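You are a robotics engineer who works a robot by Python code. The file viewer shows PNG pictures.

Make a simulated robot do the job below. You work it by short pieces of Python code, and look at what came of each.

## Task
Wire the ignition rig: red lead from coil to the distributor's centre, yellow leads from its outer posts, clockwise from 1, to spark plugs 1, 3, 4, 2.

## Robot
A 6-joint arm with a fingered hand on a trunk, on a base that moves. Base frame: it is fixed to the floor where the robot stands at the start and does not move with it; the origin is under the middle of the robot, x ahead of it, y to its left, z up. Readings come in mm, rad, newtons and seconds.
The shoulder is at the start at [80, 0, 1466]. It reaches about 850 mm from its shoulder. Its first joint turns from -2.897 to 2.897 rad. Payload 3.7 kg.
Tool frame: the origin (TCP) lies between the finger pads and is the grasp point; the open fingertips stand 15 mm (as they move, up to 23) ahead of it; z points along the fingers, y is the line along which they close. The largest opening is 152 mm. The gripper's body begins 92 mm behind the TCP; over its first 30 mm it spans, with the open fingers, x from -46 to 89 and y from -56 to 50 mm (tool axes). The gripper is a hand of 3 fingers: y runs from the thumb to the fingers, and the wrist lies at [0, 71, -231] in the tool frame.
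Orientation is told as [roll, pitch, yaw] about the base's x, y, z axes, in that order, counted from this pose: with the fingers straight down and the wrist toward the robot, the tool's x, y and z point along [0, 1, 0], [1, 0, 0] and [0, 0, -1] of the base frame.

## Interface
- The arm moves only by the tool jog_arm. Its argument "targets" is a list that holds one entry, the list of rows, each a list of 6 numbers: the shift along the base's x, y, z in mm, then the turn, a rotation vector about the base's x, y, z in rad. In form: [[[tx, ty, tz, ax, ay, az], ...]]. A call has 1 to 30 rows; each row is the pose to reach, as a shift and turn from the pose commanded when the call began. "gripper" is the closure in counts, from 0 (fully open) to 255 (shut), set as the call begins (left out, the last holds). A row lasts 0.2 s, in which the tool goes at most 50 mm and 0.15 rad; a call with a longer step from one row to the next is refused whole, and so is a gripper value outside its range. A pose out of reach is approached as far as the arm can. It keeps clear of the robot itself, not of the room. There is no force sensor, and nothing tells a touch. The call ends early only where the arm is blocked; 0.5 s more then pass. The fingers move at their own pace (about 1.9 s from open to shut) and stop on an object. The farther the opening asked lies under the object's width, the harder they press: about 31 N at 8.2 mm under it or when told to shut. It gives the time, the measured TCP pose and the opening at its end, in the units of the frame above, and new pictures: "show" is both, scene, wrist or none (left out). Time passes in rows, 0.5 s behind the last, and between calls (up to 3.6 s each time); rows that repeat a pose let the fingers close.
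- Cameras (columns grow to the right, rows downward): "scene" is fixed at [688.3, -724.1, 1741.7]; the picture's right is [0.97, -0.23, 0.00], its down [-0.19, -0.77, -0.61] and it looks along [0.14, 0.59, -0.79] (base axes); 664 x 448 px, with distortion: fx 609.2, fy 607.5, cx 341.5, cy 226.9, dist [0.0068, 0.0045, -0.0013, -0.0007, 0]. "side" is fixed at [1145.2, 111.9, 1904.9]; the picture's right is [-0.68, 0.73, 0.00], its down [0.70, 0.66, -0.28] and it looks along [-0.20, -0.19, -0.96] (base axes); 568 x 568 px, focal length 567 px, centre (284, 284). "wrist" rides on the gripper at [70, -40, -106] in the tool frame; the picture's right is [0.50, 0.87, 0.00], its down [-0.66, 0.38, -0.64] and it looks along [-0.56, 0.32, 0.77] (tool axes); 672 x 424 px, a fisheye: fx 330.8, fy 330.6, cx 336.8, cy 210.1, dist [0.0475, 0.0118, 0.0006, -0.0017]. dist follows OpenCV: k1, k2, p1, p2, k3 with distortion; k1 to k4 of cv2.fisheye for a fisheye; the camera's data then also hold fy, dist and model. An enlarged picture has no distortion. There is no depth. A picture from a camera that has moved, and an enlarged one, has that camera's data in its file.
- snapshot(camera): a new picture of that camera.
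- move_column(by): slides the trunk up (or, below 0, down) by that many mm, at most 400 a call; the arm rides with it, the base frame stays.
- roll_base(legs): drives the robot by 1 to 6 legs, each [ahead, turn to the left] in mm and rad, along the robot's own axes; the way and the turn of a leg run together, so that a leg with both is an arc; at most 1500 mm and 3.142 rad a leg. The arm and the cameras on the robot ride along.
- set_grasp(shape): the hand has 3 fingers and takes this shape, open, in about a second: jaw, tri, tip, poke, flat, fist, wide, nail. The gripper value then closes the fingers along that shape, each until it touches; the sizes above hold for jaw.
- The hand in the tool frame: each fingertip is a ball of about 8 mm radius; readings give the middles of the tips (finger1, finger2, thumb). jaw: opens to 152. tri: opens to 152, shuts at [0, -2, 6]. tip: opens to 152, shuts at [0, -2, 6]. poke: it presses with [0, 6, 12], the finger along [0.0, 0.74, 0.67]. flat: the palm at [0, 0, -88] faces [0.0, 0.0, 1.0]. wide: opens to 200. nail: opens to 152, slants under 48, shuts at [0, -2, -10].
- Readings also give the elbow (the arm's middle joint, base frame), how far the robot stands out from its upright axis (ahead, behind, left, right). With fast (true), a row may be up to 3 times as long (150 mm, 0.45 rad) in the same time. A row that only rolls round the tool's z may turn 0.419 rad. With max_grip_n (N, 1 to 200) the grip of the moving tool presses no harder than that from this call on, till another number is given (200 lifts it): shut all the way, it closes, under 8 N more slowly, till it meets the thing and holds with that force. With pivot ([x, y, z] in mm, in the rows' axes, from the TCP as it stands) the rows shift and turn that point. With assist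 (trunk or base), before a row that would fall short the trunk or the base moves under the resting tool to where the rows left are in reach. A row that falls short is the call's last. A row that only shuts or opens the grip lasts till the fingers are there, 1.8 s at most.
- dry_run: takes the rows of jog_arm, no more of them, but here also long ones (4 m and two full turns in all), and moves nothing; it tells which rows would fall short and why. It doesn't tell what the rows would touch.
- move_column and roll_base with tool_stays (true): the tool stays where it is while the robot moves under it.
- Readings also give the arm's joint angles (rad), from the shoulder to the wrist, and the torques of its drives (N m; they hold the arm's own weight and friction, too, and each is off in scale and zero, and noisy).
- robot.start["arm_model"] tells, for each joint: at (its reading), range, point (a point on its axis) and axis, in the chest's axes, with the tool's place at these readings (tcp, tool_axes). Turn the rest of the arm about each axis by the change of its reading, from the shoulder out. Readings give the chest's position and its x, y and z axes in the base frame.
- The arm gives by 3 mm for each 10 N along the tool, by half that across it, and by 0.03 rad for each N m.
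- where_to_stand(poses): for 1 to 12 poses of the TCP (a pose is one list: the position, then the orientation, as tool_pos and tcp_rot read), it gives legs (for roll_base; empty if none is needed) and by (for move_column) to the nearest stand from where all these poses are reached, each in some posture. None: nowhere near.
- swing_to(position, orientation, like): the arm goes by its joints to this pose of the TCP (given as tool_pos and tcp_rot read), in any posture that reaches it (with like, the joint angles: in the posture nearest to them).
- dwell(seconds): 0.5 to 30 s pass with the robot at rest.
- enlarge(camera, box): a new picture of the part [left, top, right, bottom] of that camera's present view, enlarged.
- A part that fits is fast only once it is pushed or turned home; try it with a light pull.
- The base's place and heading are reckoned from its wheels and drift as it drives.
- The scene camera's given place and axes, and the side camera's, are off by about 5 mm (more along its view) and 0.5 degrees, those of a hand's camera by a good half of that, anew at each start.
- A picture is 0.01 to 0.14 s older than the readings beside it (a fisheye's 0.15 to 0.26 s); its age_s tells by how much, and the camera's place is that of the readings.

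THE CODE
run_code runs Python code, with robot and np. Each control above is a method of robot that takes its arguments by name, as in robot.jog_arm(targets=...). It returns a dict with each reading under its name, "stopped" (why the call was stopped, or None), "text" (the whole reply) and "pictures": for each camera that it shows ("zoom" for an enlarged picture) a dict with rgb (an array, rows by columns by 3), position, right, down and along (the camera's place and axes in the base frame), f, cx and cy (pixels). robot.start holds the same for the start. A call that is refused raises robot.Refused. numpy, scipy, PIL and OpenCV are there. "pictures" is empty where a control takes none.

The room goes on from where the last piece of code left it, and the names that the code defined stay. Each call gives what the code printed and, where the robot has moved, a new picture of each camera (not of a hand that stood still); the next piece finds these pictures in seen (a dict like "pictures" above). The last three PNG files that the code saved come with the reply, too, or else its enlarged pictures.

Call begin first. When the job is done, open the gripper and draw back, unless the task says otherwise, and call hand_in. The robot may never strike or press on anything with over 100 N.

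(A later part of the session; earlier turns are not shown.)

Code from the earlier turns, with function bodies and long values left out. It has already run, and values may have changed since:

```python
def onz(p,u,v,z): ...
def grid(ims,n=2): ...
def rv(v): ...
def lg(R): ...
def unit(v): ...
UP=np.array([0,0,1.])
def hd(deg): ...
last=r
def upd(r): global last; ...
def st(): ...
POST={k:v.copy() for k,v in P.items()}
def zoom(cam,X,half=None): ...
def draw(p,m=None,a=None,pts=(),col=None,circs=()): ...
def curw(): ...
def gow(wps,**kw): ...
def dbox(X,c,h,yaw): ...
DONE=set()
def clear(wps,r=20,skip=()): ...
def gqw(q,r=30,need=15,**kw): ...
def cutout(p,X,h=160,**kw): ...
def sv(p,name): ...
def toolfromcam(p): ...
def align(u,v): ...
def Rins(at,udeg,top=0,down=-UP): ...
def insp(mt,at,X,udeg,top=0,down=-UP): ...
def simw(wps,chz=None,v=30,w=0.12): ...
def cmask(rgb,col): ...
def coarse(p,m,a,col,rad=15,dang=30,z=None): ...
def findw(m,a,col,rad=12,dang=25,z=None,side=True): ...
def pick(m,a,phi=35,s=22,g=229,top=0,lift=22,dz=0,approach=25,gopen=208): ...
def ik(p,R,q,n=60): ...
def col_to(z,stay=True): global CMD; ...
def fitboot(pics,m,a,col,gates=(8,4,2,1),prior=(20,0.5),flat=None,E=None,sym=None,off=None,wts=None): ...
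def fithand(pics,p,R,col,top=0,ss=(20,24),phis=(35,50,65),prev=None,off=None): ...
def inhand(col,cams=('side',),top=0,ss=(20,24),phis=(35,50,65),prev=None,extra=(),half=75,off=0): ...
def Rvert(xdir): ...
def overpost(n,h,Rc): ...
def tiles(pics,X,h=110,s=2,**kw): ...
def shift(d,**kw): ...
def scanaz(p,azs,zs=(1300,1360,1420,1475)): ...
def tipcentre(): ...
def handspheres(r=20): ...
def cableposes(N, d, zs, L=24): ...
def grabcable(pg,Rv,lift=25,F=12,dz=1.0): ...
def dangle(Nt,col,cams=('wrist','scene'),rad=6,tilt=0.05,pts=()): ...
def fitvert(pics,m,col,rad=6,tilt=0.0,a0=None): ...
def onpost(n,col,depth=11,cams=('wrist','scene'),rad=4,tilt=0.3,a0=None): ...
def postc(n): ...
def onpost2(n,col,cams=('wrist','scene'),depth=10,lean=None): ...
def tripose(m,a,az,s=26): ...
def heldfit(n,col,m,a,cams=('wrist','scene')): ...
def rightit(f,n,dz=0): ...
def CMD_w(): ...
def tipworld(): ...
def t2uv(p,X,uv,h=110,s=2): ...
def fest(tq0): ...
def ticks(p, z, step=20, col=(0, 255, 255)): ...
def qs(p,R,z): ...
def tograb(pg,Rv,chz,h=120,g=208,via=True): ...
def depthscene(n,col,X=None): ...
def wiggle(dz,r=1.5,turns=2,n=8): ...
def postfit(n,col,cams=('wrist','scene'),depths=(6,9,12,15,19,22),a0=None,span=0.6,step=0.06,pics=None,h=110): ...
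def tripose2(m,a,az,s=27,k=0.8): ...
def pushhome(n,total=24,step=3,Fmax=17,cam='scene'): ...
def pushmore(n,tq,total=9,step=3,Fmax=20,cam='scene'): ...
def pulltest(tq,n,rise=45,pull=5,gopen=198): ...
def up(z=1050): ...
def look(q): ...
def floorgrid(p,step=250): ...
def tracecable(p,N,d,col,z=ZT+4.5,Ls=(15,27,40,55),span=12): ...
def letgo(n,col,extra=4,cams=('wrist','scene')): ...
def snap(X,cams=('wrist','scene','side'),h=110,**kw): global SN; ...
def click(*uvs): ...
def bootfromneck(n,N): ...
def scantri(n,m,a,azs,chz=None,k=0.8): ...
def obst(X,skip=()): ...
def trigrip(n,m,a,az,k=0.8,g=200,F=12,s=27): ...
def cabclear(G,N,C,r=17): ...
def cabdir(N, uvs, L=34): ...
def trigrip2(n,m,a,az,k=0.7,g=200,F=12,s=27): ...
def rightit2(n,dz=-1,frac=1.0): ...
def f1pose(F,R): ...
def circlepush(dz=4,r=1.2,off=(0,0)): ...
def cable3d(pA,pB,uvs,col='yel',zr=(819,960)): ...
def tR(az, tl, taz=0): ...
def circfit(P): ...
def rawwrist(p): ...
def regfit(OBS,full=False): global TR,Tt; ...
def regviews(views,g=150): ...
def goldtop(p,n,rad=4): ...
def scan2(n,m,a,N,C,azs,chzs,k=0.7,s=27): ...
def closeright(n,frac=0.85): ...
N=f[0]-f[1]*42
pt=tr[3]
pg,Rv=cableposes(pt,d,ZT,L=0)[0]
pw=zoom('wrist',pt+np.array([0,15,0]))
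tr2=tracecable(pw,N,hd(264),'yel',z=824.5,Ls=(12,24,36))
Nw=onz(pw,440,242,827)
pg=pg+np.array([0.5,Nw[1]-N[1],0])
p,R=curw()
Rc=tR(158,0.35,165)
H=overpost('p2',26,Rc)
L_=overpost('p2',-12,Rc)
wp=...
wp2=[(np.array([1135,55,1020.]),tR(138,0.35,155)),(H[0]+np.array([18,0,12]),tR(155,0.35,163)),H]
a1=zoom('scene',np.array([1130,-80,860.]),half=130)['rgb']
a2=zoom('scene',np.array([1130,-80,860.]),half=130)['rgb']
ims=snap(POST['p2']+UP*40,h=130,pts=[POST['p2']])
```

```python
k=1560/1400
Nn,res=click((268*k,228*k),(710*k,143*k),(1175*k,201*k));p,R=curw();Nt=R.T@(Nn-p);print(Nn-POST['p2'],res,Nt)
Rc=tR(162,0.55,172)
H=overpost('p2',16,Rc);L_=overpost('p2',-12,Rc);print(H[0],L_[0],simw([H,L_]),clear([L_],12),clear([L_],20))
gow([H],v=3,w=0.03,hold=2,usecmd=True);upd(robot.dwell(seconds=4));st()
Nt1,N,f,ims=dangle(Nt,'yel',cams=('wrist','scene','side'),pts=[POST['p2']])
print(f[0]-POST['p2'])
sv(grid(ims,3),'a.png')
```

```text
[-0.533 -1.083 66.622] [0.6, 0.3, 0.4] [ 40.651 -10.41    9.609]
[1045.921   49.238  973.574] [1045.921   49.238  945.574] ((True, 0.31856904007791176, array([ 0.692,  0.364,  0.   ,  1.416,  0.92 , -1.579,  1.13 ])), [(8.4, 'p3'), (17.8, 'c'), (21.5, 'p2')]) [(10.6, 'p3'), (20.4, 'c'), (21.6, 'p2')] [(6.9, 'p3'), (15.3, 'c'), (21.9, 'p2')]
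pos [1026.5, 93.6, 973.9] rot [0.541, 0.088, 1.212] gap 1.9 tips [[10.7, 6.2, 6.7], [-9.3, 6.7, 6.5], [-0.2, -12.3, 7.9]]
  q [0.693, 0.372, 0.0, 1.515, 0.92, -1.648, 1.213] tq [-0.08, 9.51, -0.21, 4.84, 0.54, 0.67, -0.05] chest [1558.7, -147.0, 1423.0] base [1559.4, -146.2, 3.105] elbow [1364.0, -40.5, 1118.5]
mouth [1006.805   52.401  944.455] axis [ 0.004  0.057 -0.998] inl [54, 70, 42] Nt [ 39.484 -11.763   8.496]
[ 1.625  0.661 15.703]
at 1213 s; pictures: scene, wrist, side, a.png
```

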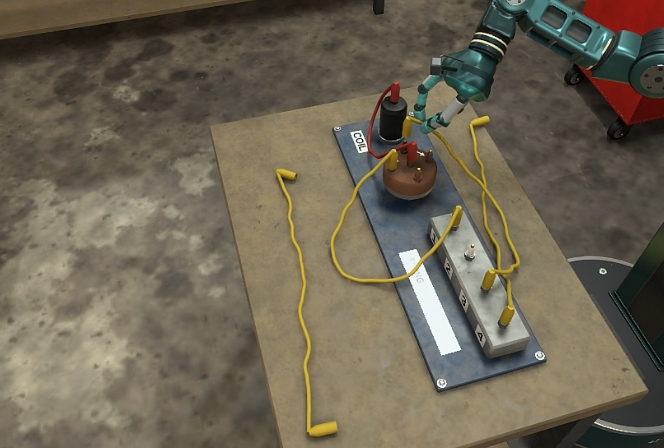

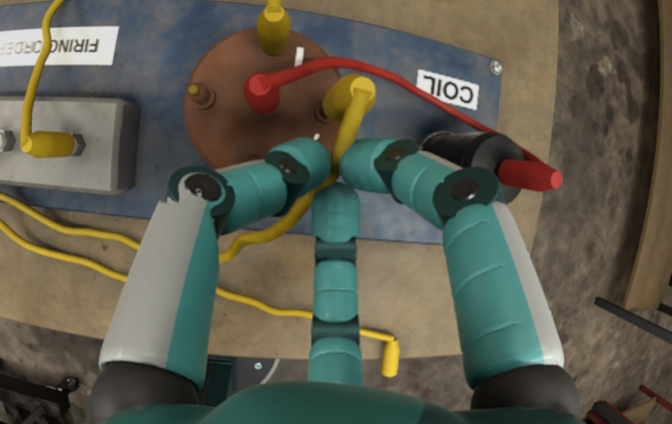

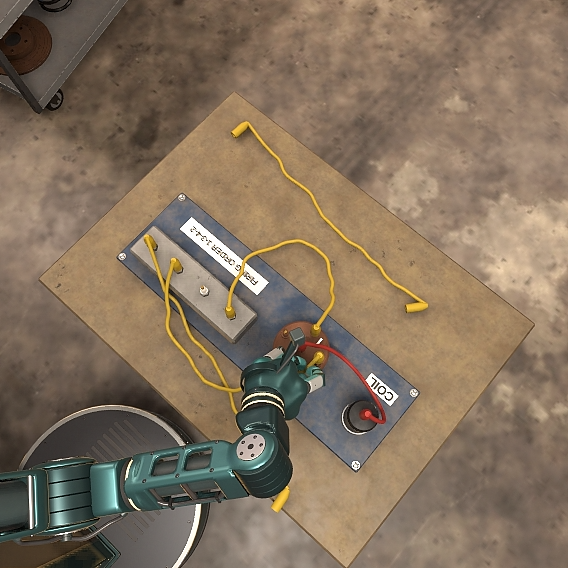

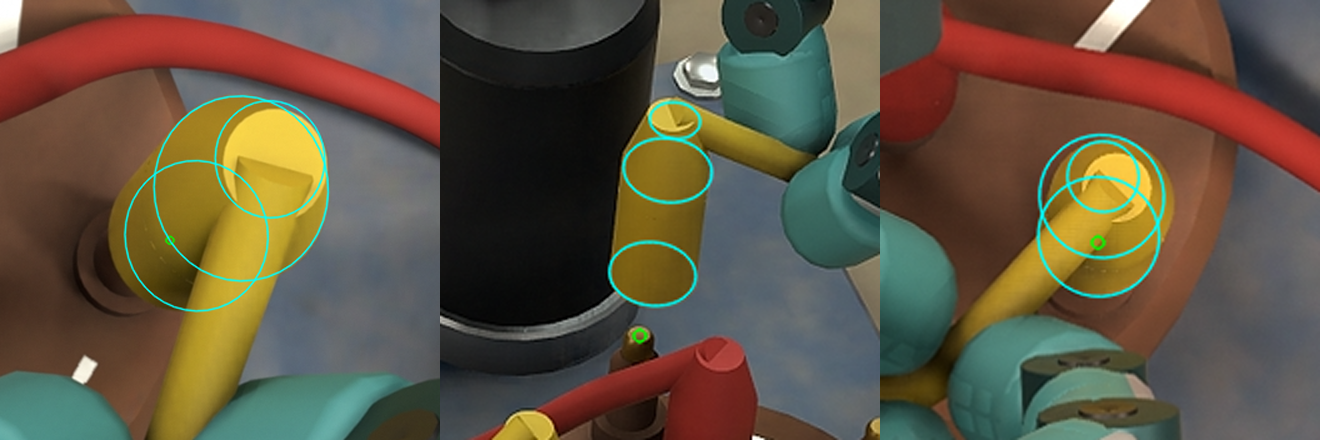

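```python
def dangle2(n,h,col='yel',rad=5):
    m=POST[n]+UP*h;X=m+UP*15;pics=[zoom(c,X) for c in ('scene','side')]
    f=fitvert(pics,m,col,rad=rad,tilt=0.0);print('mouth',f[0]-POST[n],f[2])
    return f[0]-POST[n],tiles(pics,X,m=f[0],a=f[1],pts=[POST[n]])
e,i1=dangle2('p2',15)
shift([-e[0],-e[1],-(e[2]-6)],v=1.5,hold=2);upd(robot.dwell(seconds=4))
e,i2=dangle2('p2',6)
sv(grid(i1+i2+snap(POST['p2']+UP*15,('wrist',),pts=[POST['p2']]),3),'a.png')
```

```text
mouth [ 1.395  0.474 15.561] [68, 83]
mouth [-0.572  0.667  6.019] [57, 79]
at 1219 s; pictures: scene, wrist, side, a.png
```

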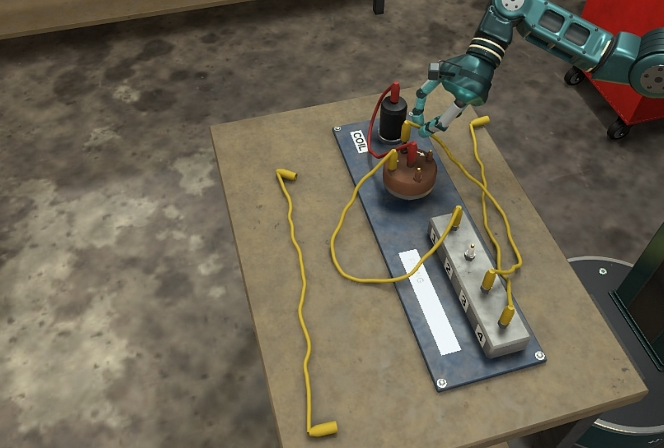

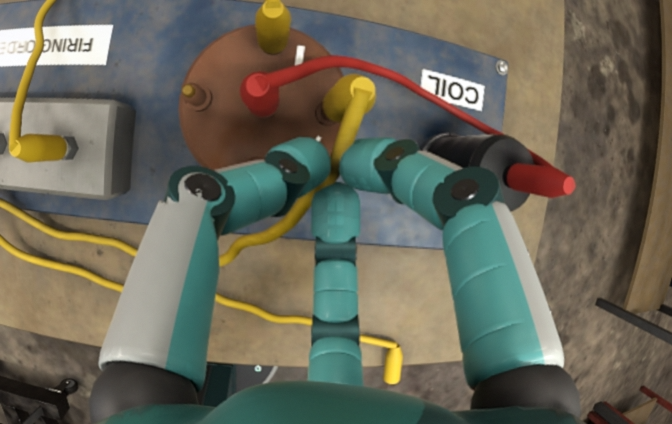

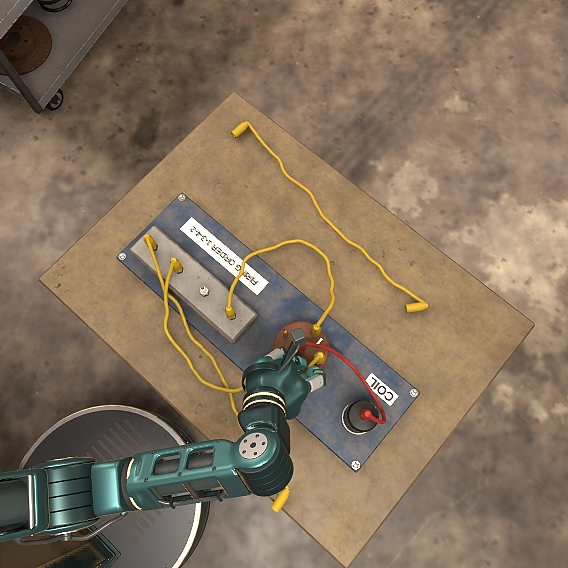

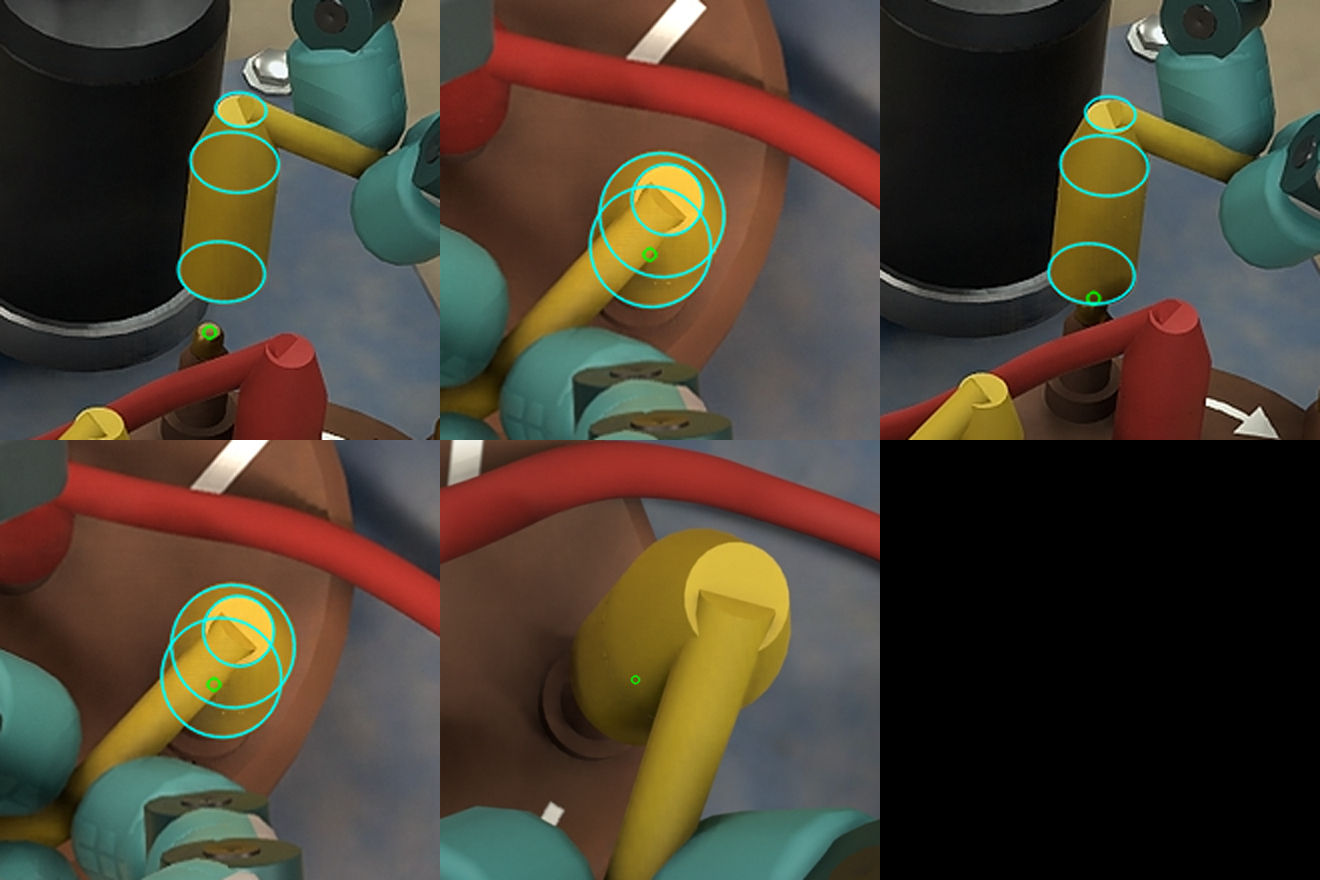

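```python
shift([0.5,-0.6,0],v=1,hold=1);upd(robot.dwell(seconds=2))
ims=[]
for dz in (-8,-6):
    shift([0,0,dz],v=1,hold=2)
    e,i_=dangle2('p2',-2 if dz==-8 else -8,rad=4);ims+=i_
circlepush(3,1.2)
e,i_=dangle2('p2',-8,rad=4);ims+=i_;st()
sv(grid(ims[0::2]+ims[1::2],3),'a.png')
```

```text
mouth [-0.62  -0.131 -3.562] [49, 71]
mouth [ 0.25   0.464 -6.8  ] [32, 81]
mouth [  1.113  -0.307 -10.272] [33, 59]
pos [1024.7, 93.1, 946.2] rot [0.543, 0.086, 1.213] gap 1.9 tips [[10.7, 6.2, 6.7], [-9.3, 6.7, 6.5], [-0.2, -12.3, 7.9]]
  q [0.691, 0.361, 0.0, 1.429, 0.916, -1.587, 1.138] tq [0.14, 9.27, -0.27, 4.72, 0.48, 0.57, 0.04] chest [1558.8, -147.0, 1423.0] base [1559.4, -146.2, 3.105] elbow [1362.4, -42.9, 1113.1]
at 1229 s; pictures: scene, wrist, side, a.png
```

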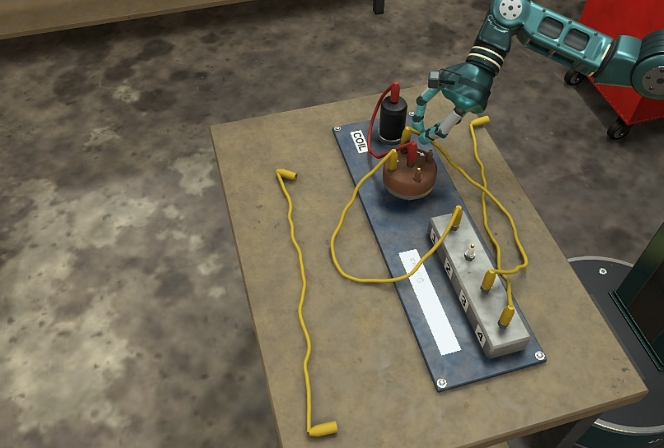

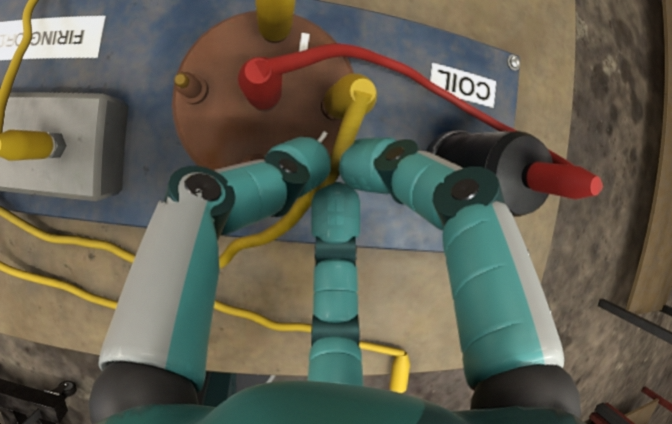

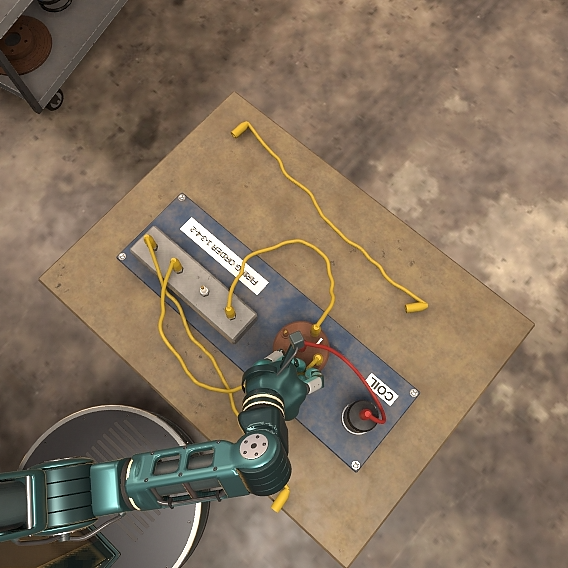

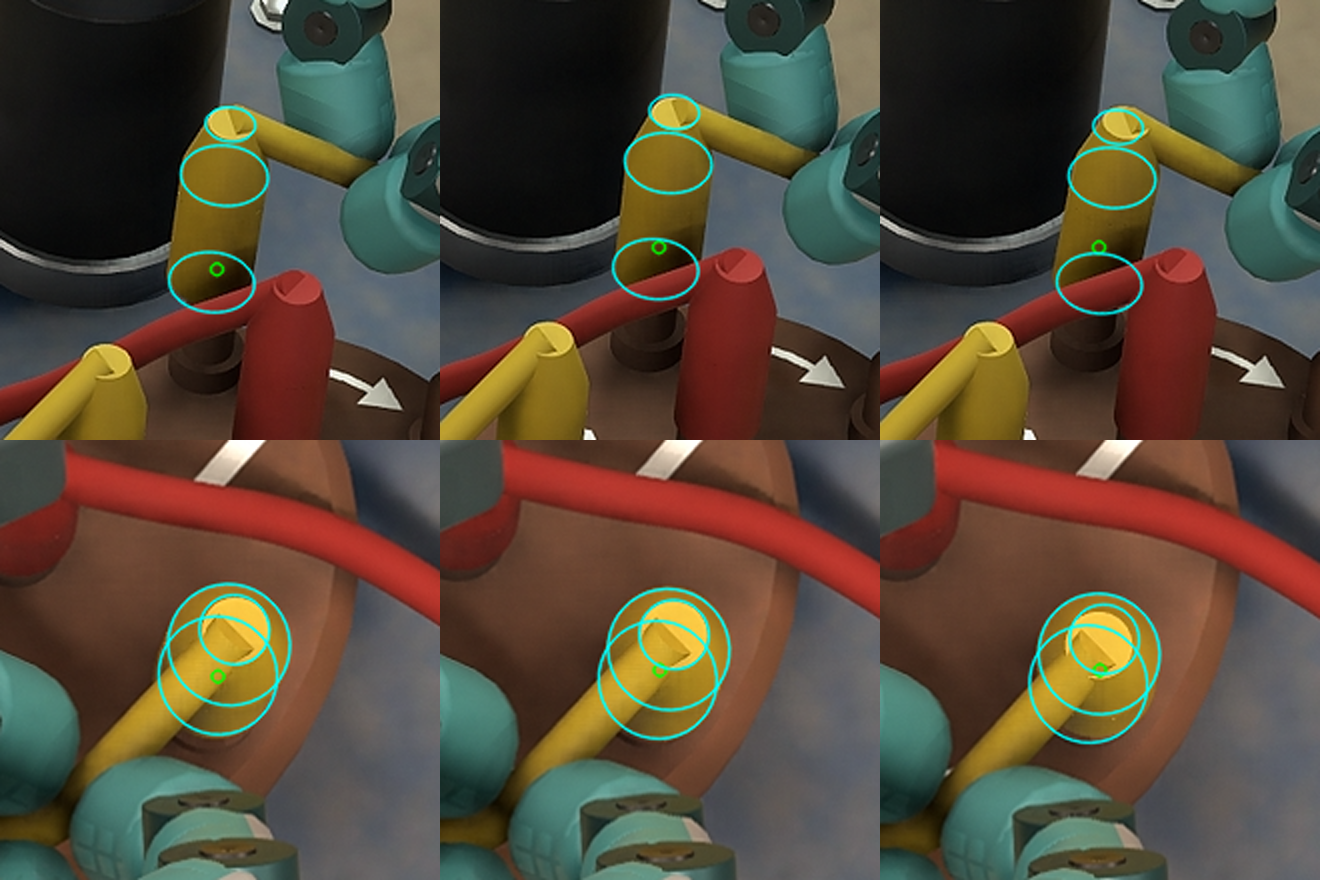

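```python
shift([0,0,0],gripper=217,hold=6)
i1=snap(POST['p2']+UP*15,h=110,pts=[POST['p2']])
shift([6,0,16],v=2,hold=1);shift([10,0,24],v=5,hold=2);upd(robot.dwell(seconds=1));st()
ims=snap(POST['p2']+UP*15,h=110,pts=[POST['p2']])
sv(grid(ims+i1,3),'a.png')
```

```text
pos [1040.0, 92.3, 986.5] rot [0.541, 0.087, 1.214] gap 24.0 tips [[16.4, 9.9, 5.8], [-17.3, 10.0, 6.7], [0.2, -18.8, 6.6]]
  q [0.714, 0.349, 0.0, 1.602, 0.93, -1.703, 1.253] tq [0.18, 9.26, -0.47, 4.8, 0.46, 0.69, 0.0] chest [1558.7, -147.1, 1423.0] base [1559.4, -146.2, 3.105] elbow [1370.5, -43.2, 1110.5]
at 1237 s; pictures: scene, wrist, side, a.png
```

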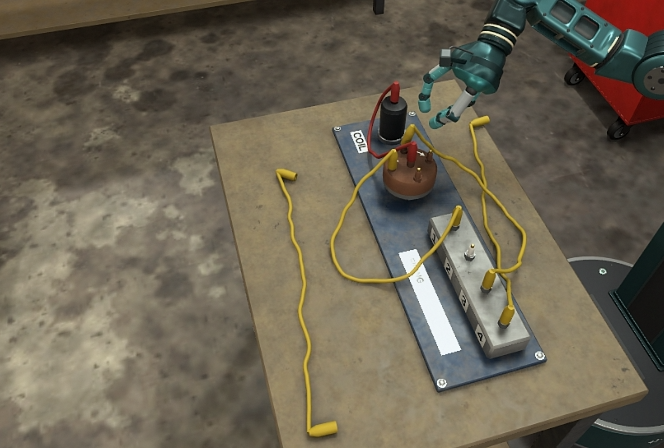

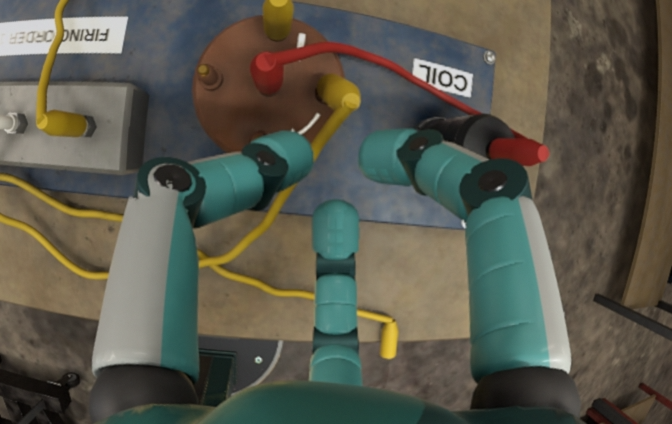

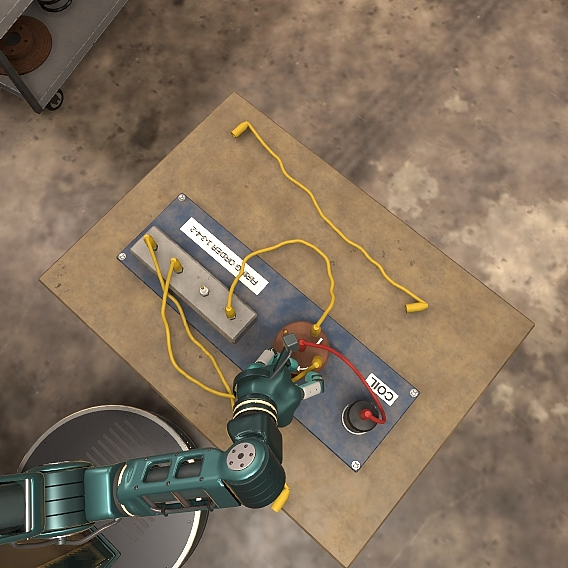

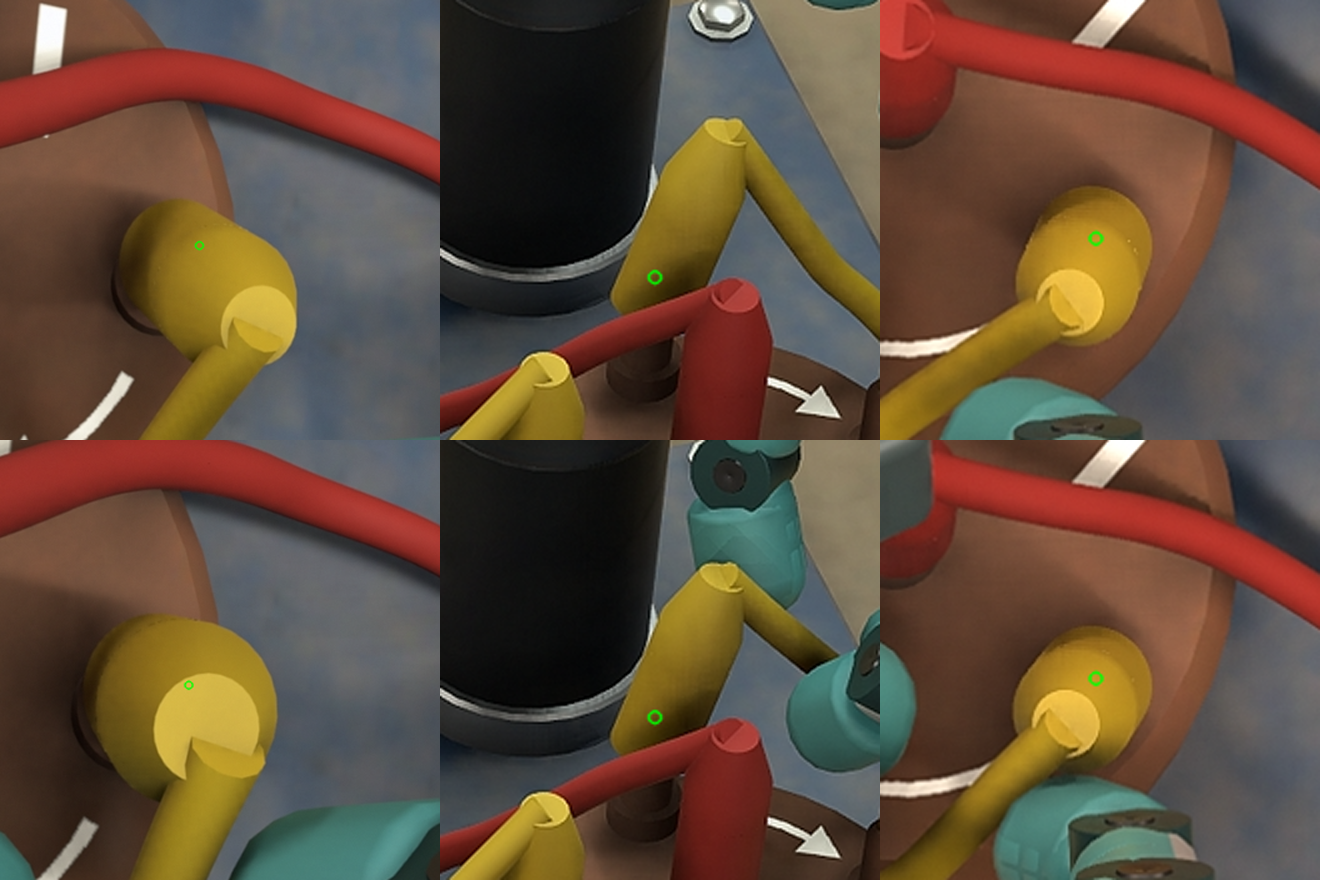

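```python
N,res=click(None,(725,132),(1071,302));print(N,res,click((259,323),(725,132),(1071,302)))
m,a=bootfromneck('p2',N);print(m-POST['p2'],a,np.degrees(np.arccos(-a[2])))
C=cabdir(N,[None,(815,268),(900,420)])
for s in (28,32):
    print('s',s);scan2('p2',m,a,N,C,(72,78,84,90,96),(1420,),s=s,k=0.9)
sv(np.hstack(tiles(SN[0],SN[1],h=110,m=m,a=a,pts=[C])),'a.png')
```

```text
[1018.621   57.215  959.501] [0.1, 0.1] (array([1018.875,   56.714,  959.32 ]), [1.1, 0.5, 0.6])
[ 0.    0.   -8.13] [-0.324 -0.132 -0.937] 20.470723668851207
cable az 339.75731176891736 elev -58.231573923529254 cond 0.9670776689236346
s 28
72 cab 0.0 [(2.1, 'c'), (19.1, 'p3')] end [(-11.0, 'c')] [(1420, [(0.08, 2.92)], [])]
78 cab 1.4 [(4.1, 'c'), (17.3, 'p3')] end [(-8.6, 'c')] [(1420, [(0.23, 2.78)], [(0.08, 2.92)])]
84 cab 2.7 [(6.2, 'c'), (15.8, 'p3')] end [(-5.0, 'c')] [(1420, [(0.37, 2.63)], [(0.22, 2.78)])]
90 cab 1.5 [(8.5, 'c'), (14.7, 'p3')] end [(-1.4, 'c')] [(1420, [(0.51, 2.49)], [])]
96 cab 0.0 [(10.9, 'c'), (13.9, 'p3')] end [(1.2, 'c')] [(1420, [(0.64, 2.36)], [(0.49, 2.52)])]
s 32
72 cab -0.2 [(3.6, 'c'), (20.9, 'p3')] end [(-7.5, 'c')] [(1420, [(0.07, 2.93)], [])]
78 cab 1.0 [(5.4, 'c'), (19.3, 'p3')] end [(-5.9, 'c')] [(1420, [], [(0.08, 2.92)])]
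84 cab 2.1 [(7.5, 'c'), (17.9, 'p3')] end [(-3.3, 'c')] [(1420, [(0.36, 2.64)], [(0.22, 2.78)])]
90 cab 1.0 [(9.8, 'c'), (16.8, 'p3')] end [(-0.3, 'c')] [(1420, [(0.5, 2.5)], [(0.36, 2.65)])]
96 cab -0.3 [(12.2, 'c'), (16.1, 'p3')] end [(2.0, 'c')] [(1420, [(0.63, 2.37)], [(0.49, 2.52)])]
at 1237 s; pictures: a.png
```

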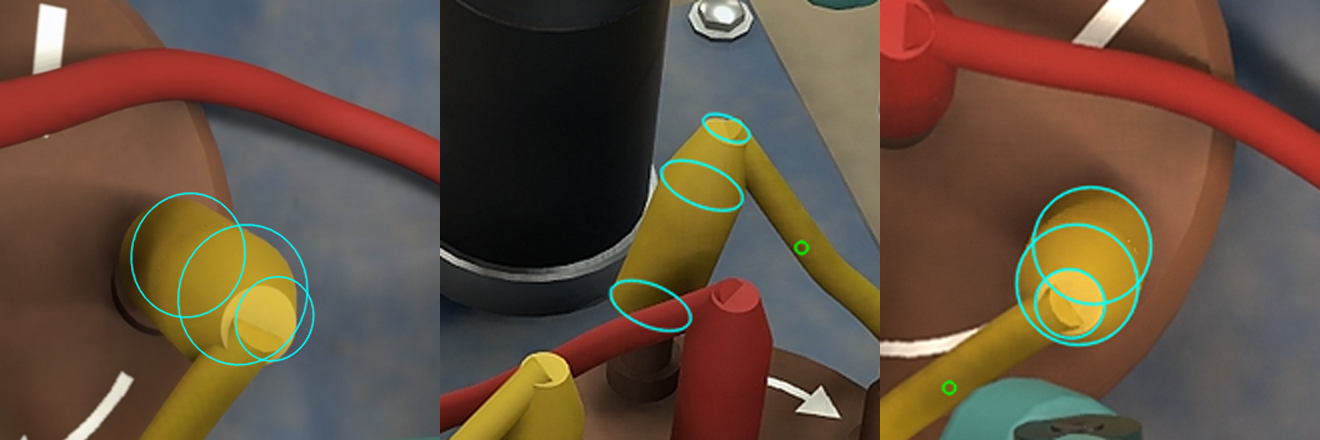

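```python
m=m+np.array([0.5,-1.2,0])
gow([(np.array([1045,62,1005.]),tR(125,0.35,190))],v=8,w=0.08,hold=0)
i1=trigrip2('p2',m,a,90,k=0.9,s=30,g=205);st()
sv(grid(i1,2),'a.png')
```

```text
(True, 0.3890663794200324)
at [-1.29   1.873 -2.4  ]
pos [994.1, 103.1, 950.0] rot [-0.124, 0.299, -0.084] gap 31.4 tips [[20.1, 12.1, 5.8], [-19.6, 12.6, 6.4], [0.2, -23.1, 5.9]]
  q [0.614, 0.422, 0.0, 1.372, 0.67, -1.021, 2.482] tq [-0.2, 10.03, -0.46, 5.33, 0.23, 0.97, 0.09] chest [1558.6, -147.0, 1423.0] base [1559.4, -146.2, 3.105] elbow [1341.3, -39.8, 1125.7]
at 1244 s; pictures: scene, wrist, side, a.png
```

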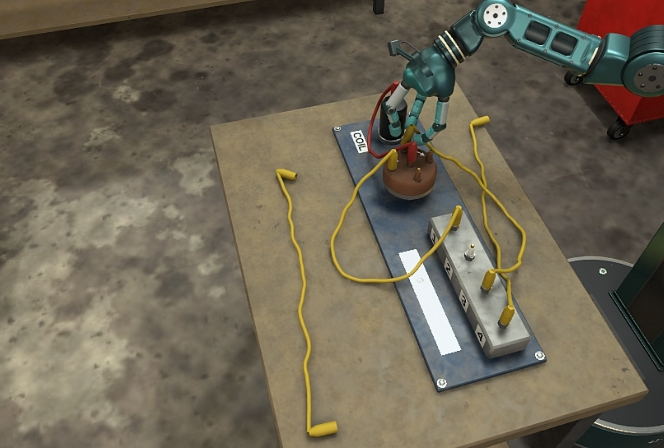

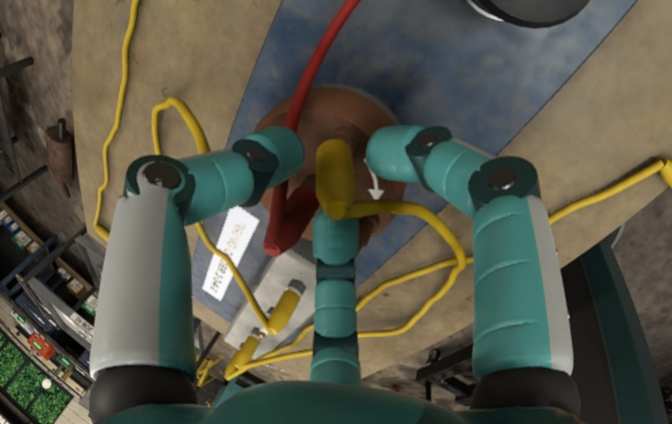

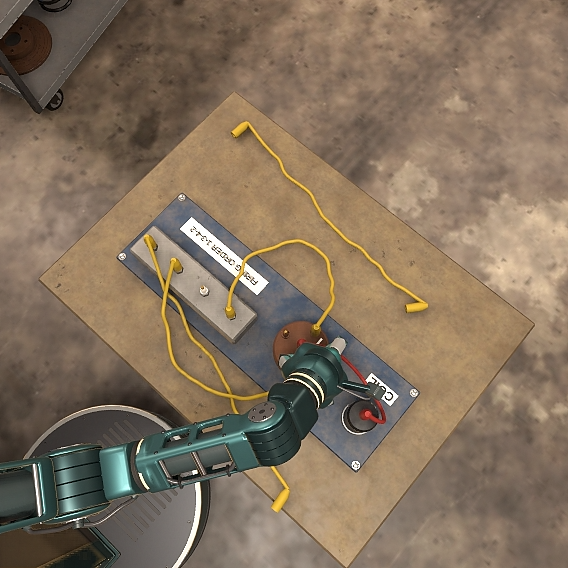

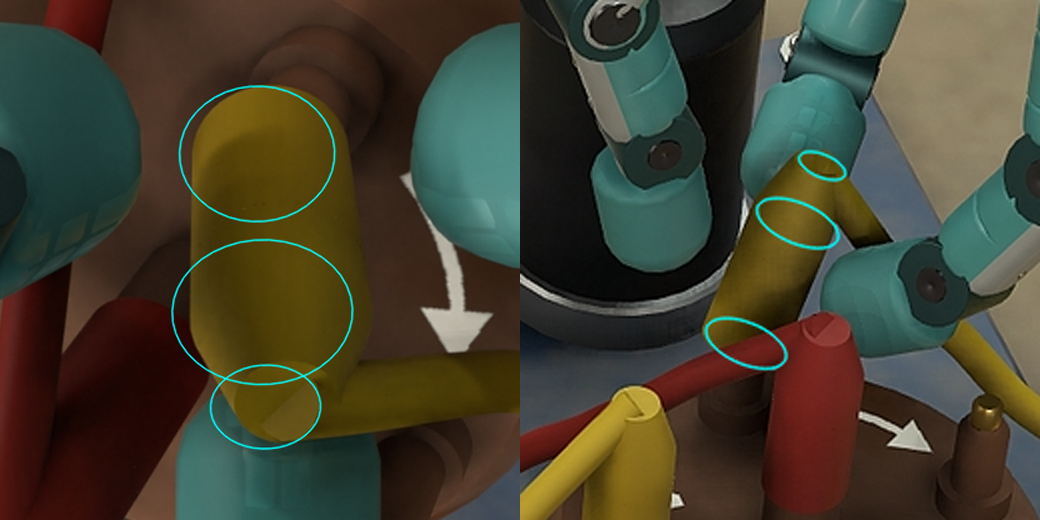

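```python
def rightit2(n,dz=-1,frac=1.0,spin=0,off_=(0,0)):
    tw,rr=tipworld();piv=POST[n]-UP*4.5+np.array([*off_,0]);a=unit(piv-tw);p,R=CMD_w();pa,Ra=curw();off=pa-p
    Q=align(a,-UP);ctool=Ra.T@(tw-pa);wp=[]
    for s in np.linspace(0,1,11)[1:]:
        Rs=rv(UP*np.radians(spin)*s)@rv(lg(Q)*s*frac)@R;t=piv+rv(lg(Q)*s)@(tw-piv)+UP*dz*s
        wp.append((t-Rs@ctool-off*(1-s),Rs))
    print('tilt',np.degrees(np.arccos(-a[2])).round(1),'end tool z',wp[-1][1][:,2],simw(wp+[(wp[-1][0]-UP*32,wp[-1][1])])[0][:2],clear([(wp[-1][0]-UP*14,wp[-1][1])],15,skip=(n,)))
    return wp
def closeright(n,frac=0.85,**kw):
    shift([0,0,0],gripper=235,max_grip_n=12,hold=5);c,rr=tipcentre();print(last['fingertips'],c,rr,tipworld()[0]-POST[n])
    i1=snap(POST[n]+UP*10,('wrist','scene'),h=120,pts=[POST[n]])
    if np.linalg.norm(c)>4.5 or rr<12.8: print('BAD GRIP');return i1
    wp=rightit2(n,frac=frac,**kw)
    gow(wp,v=2,w=0.04,usecmd=True,hold=2);print(tipcentre(),tipworld()[0]-POST[n])
    return i1+snap(POST[n]+UP*10,('wrist','scene'),h=120,pts=[POST[n]])
sv(grid(closeright('p2',frac=0.85,spin=11,off_=(0.7,0)),2),'a.png')
```

```text
[[12.0, 6.3, 5.4], [-13.0, 6.5, 4.6], [0.1, -13.9, 4.8]] [-0.55   0.088  0.   ] 14.003525607229085 [ 9.194  4.049 18.154]
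tilt 22.6 end tool z [ 0.     0.023 -1.   ] (True, 0.5075467580765034) [(3.8, 'c'), (15.2, 'p1'), (16.1, 'p3')]
(array([-0.55 ,  0.088,  0.   ]), np.float64(14.003525607229085)) [ 1.875  0.332 17.578]
at 1249 s; pictures: scene, wrist, side, a.png
```

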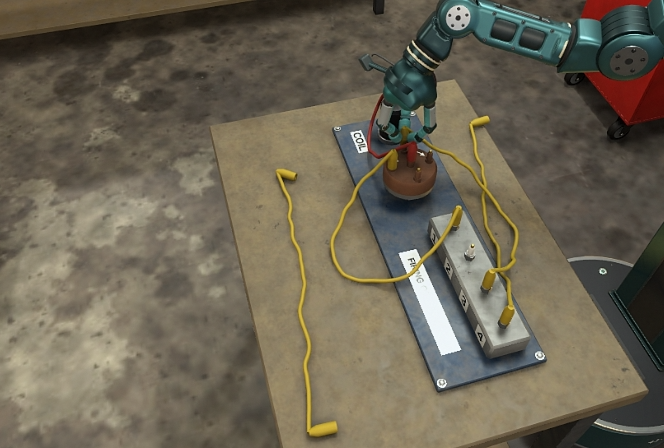

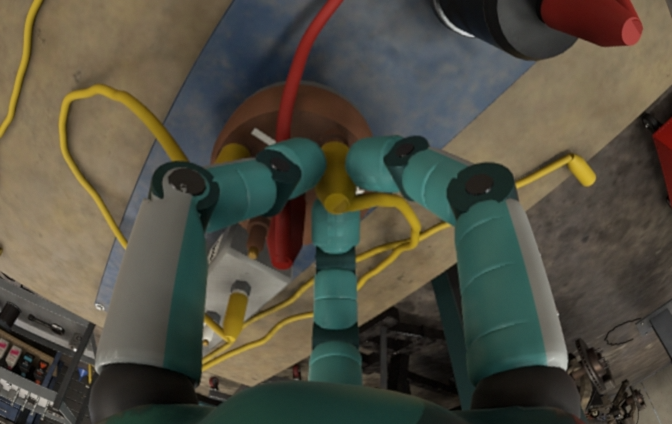

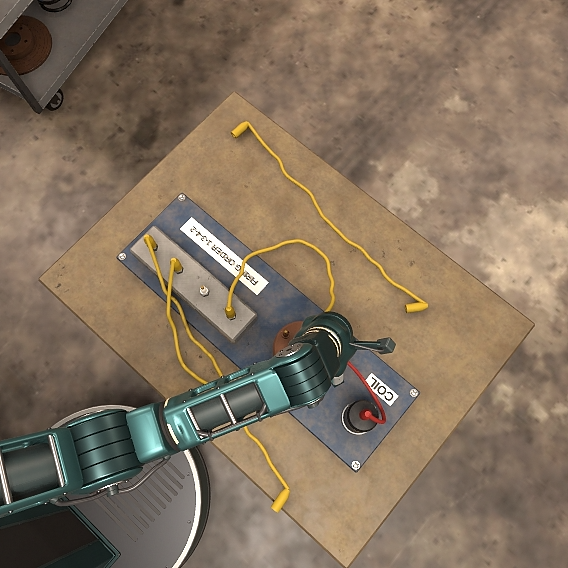

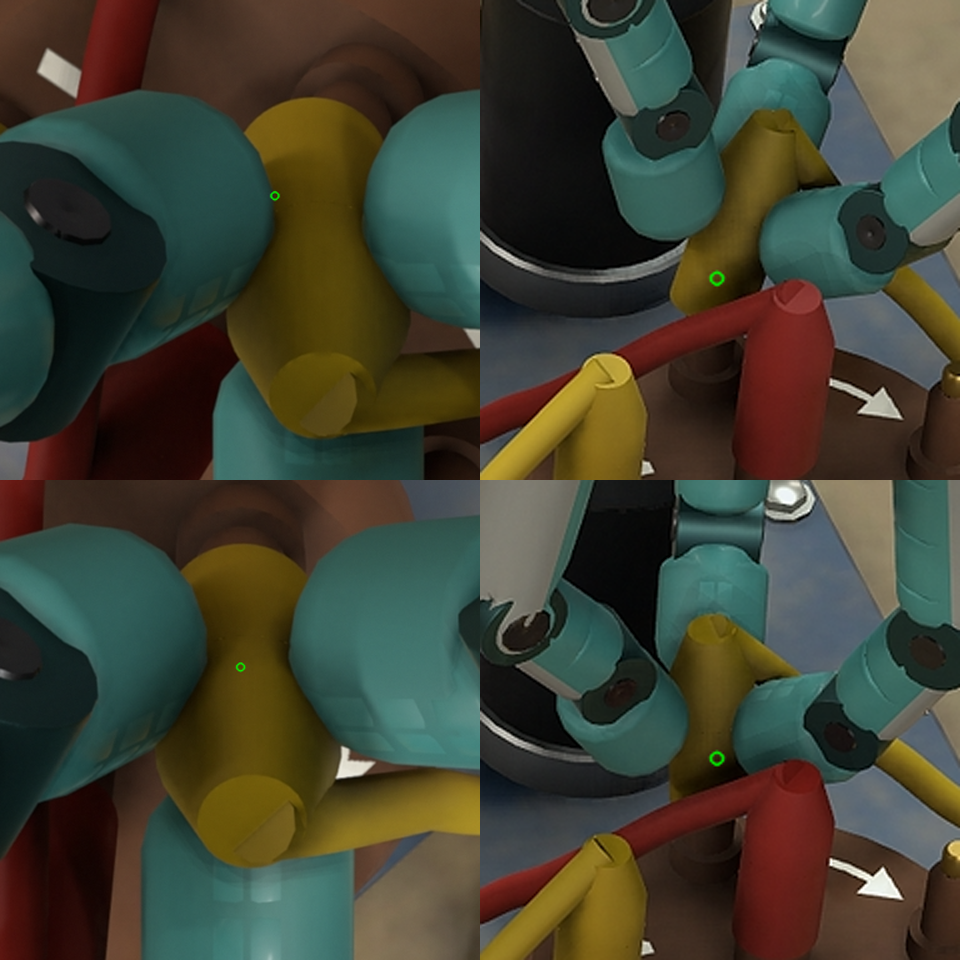

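```python
Nn,res=click((251,340),(711,149));e=Nn-POST['p2'];print(e,res)
shift([-e[0]*0.62,-e[1]*0.62,0],v=1,hold=2)
i0=snap(POST['p2']+UP*10,('wrist','scene'),h=80,pts=[POST['p2'],POST['p2']+UP*33])
ims,tq=pushhome('p2',total=9,Fmax=12,cam='scene')
print(tipworld()[0]-POST['p2'])
sv(grid(i0+ims,3),'a.png')
```

```text
[-2.555  3.915 31.555] [0.1, 0.1]
cmd -1.7 act -0.3 F 1.8 off 0.9 r 13.8
cmd -4.7 act -4.2 F 0.9 off 0.9 r 13.8
cmd -7.7 act -5.6 F 2.7 off 0.9 r 13.8
[ 2.058 -0.172 12.207]
at 1253 s; pictures: scene, wrist, side, a.png
```

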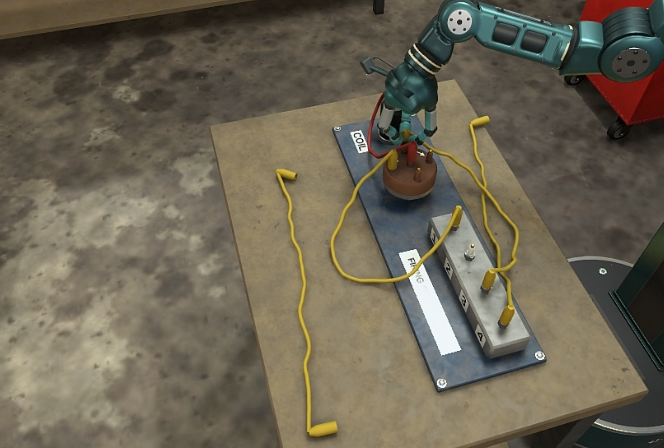

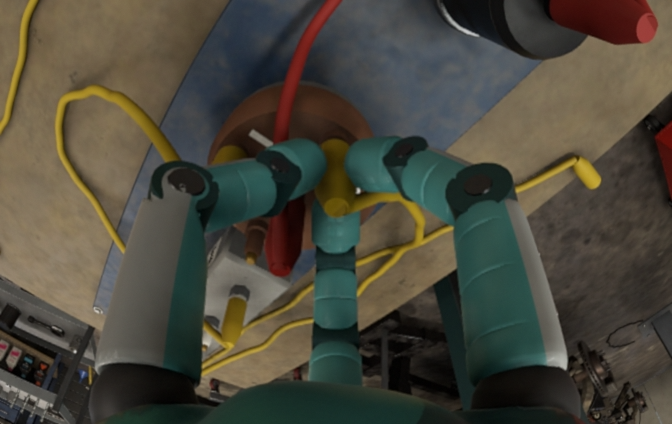

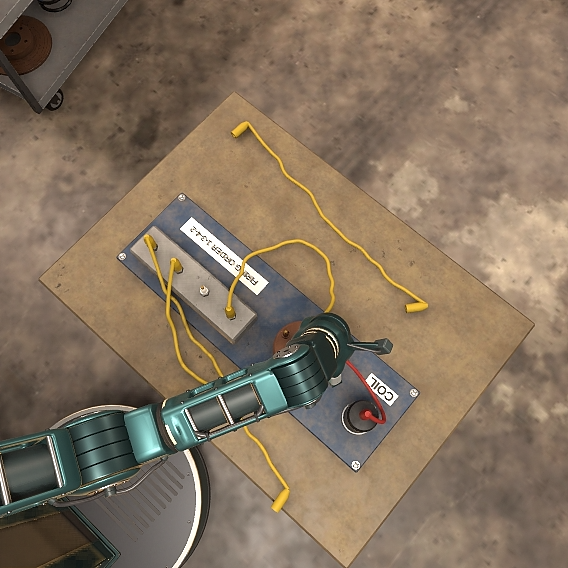

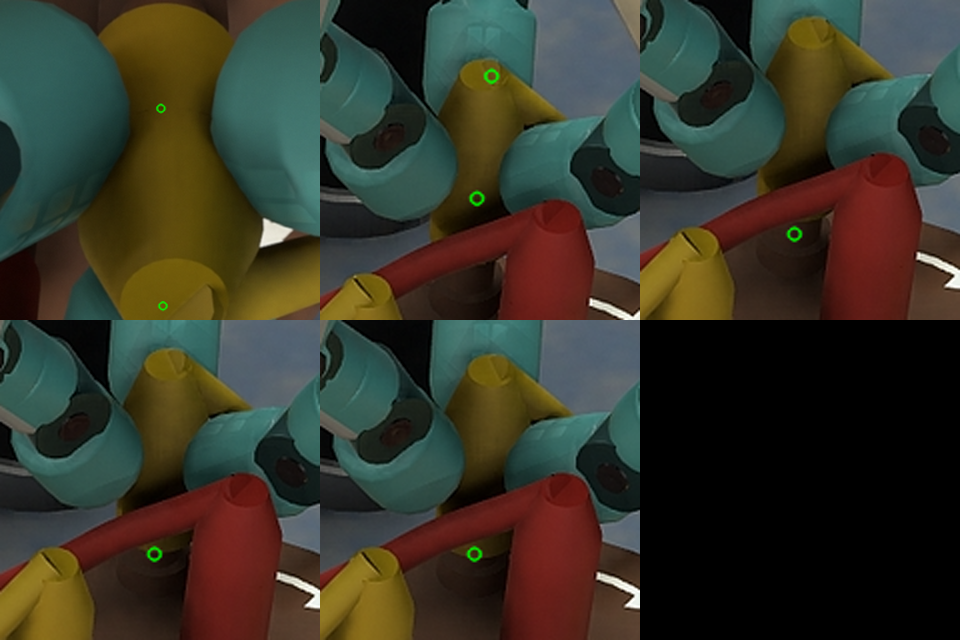

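```python
shift([0,0,0],gripper=240,max_grip_n=15,hold=3);print(tipcentre())
ims=pushmore('p2',tq,total=18,Fmax=16)
print(tipworld()[0]-POST['p2'])
sv(grid(ims,3),'a.png')
```

```text
(array([-0.701,  0.048,  0.   ]), np.float64(13.149656039819082))
cmd -5.0 act -0.9 F 5.3 off 0.7 r 13.1
cmd -8.0 act -2.2 F 6.5 off 0.7 r 13.1
cmd -11.0 act -3.4 F 9.2 off 1.0 r 13.0
cmd -14.0 act -6.9 F 7.8 off 1.0 r 13.0
cmd -17.0 act -7.4 F 10.7 off 1.6 r 13.4
cmd -20.0 act -7.7 F 13.7 off 1.6 r 13.4
[ 2.87  -3.283  4.701]
at 1259 s; pictures: scene, wrist, side, a.png
```

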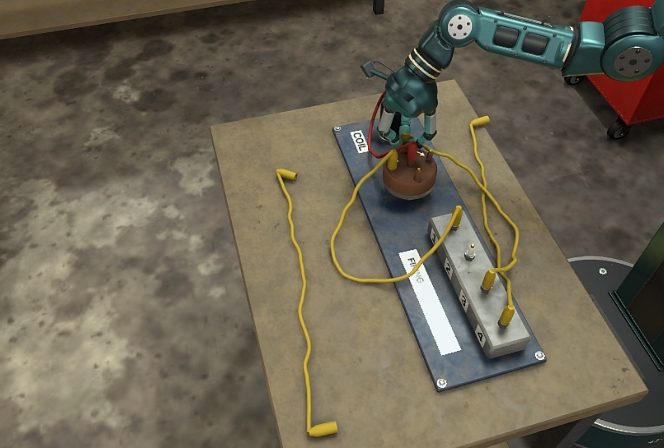

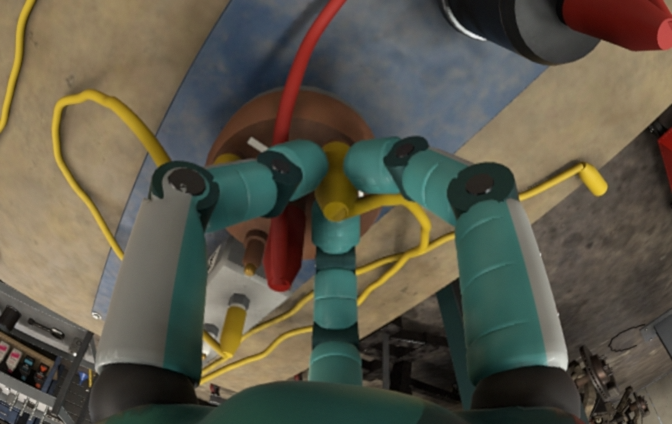

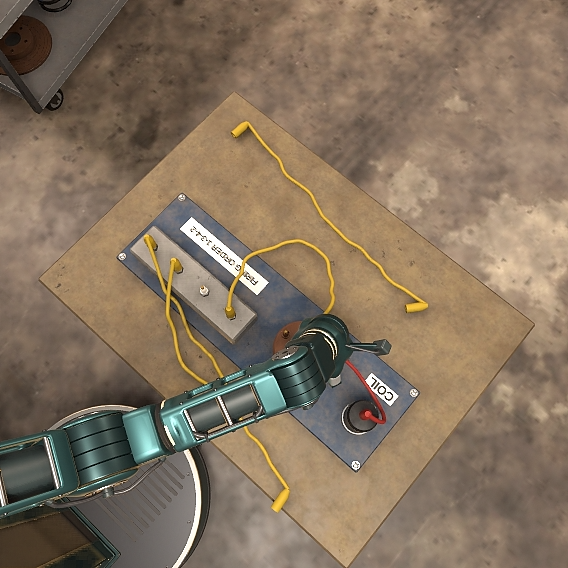

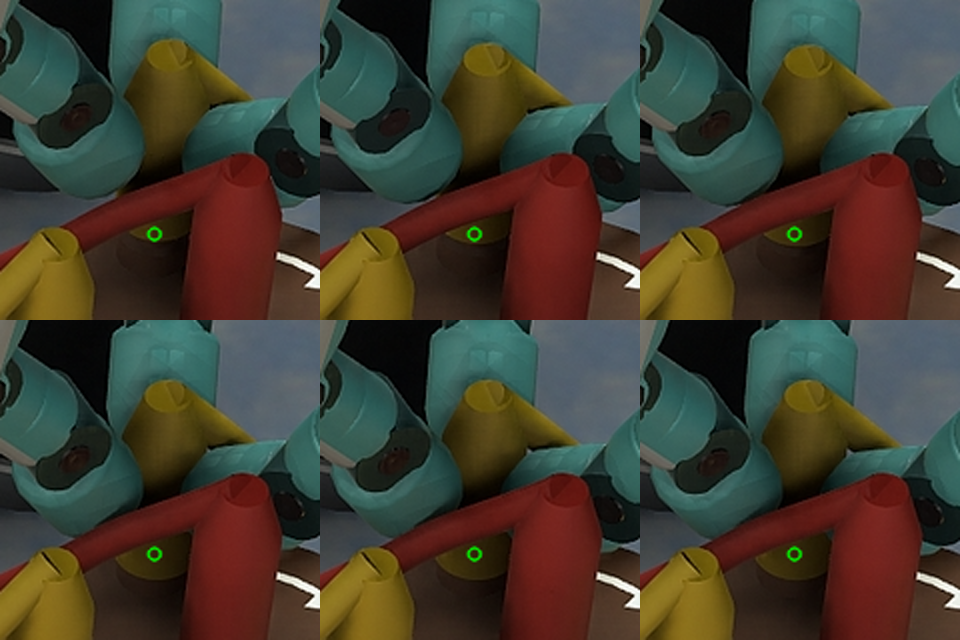

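```python
shift([-1.2,1.5,0],v=1,hold=0)
pulltest(tq,'p2',gopen=207,rise=52);shift([25,10,15],v=8,hold=2)
d,dx,im=depthscene('p2','yel');print(d,dx)
if d>=21: DONE.add('p2')
i2=snap(POST['p2'],('wrist','scene'),h=110)
sv(grid([im]+i2,3),'a.png');print(DONE)
```

```text
neutral F -0.5 pull F -7.3 rose 1.1
22.5 0
{'c', 's4', 's1', 's3', 'p1', 'p2', 'coil'}
at 1270 s; pictures: scene, wrist, side, a.png
```

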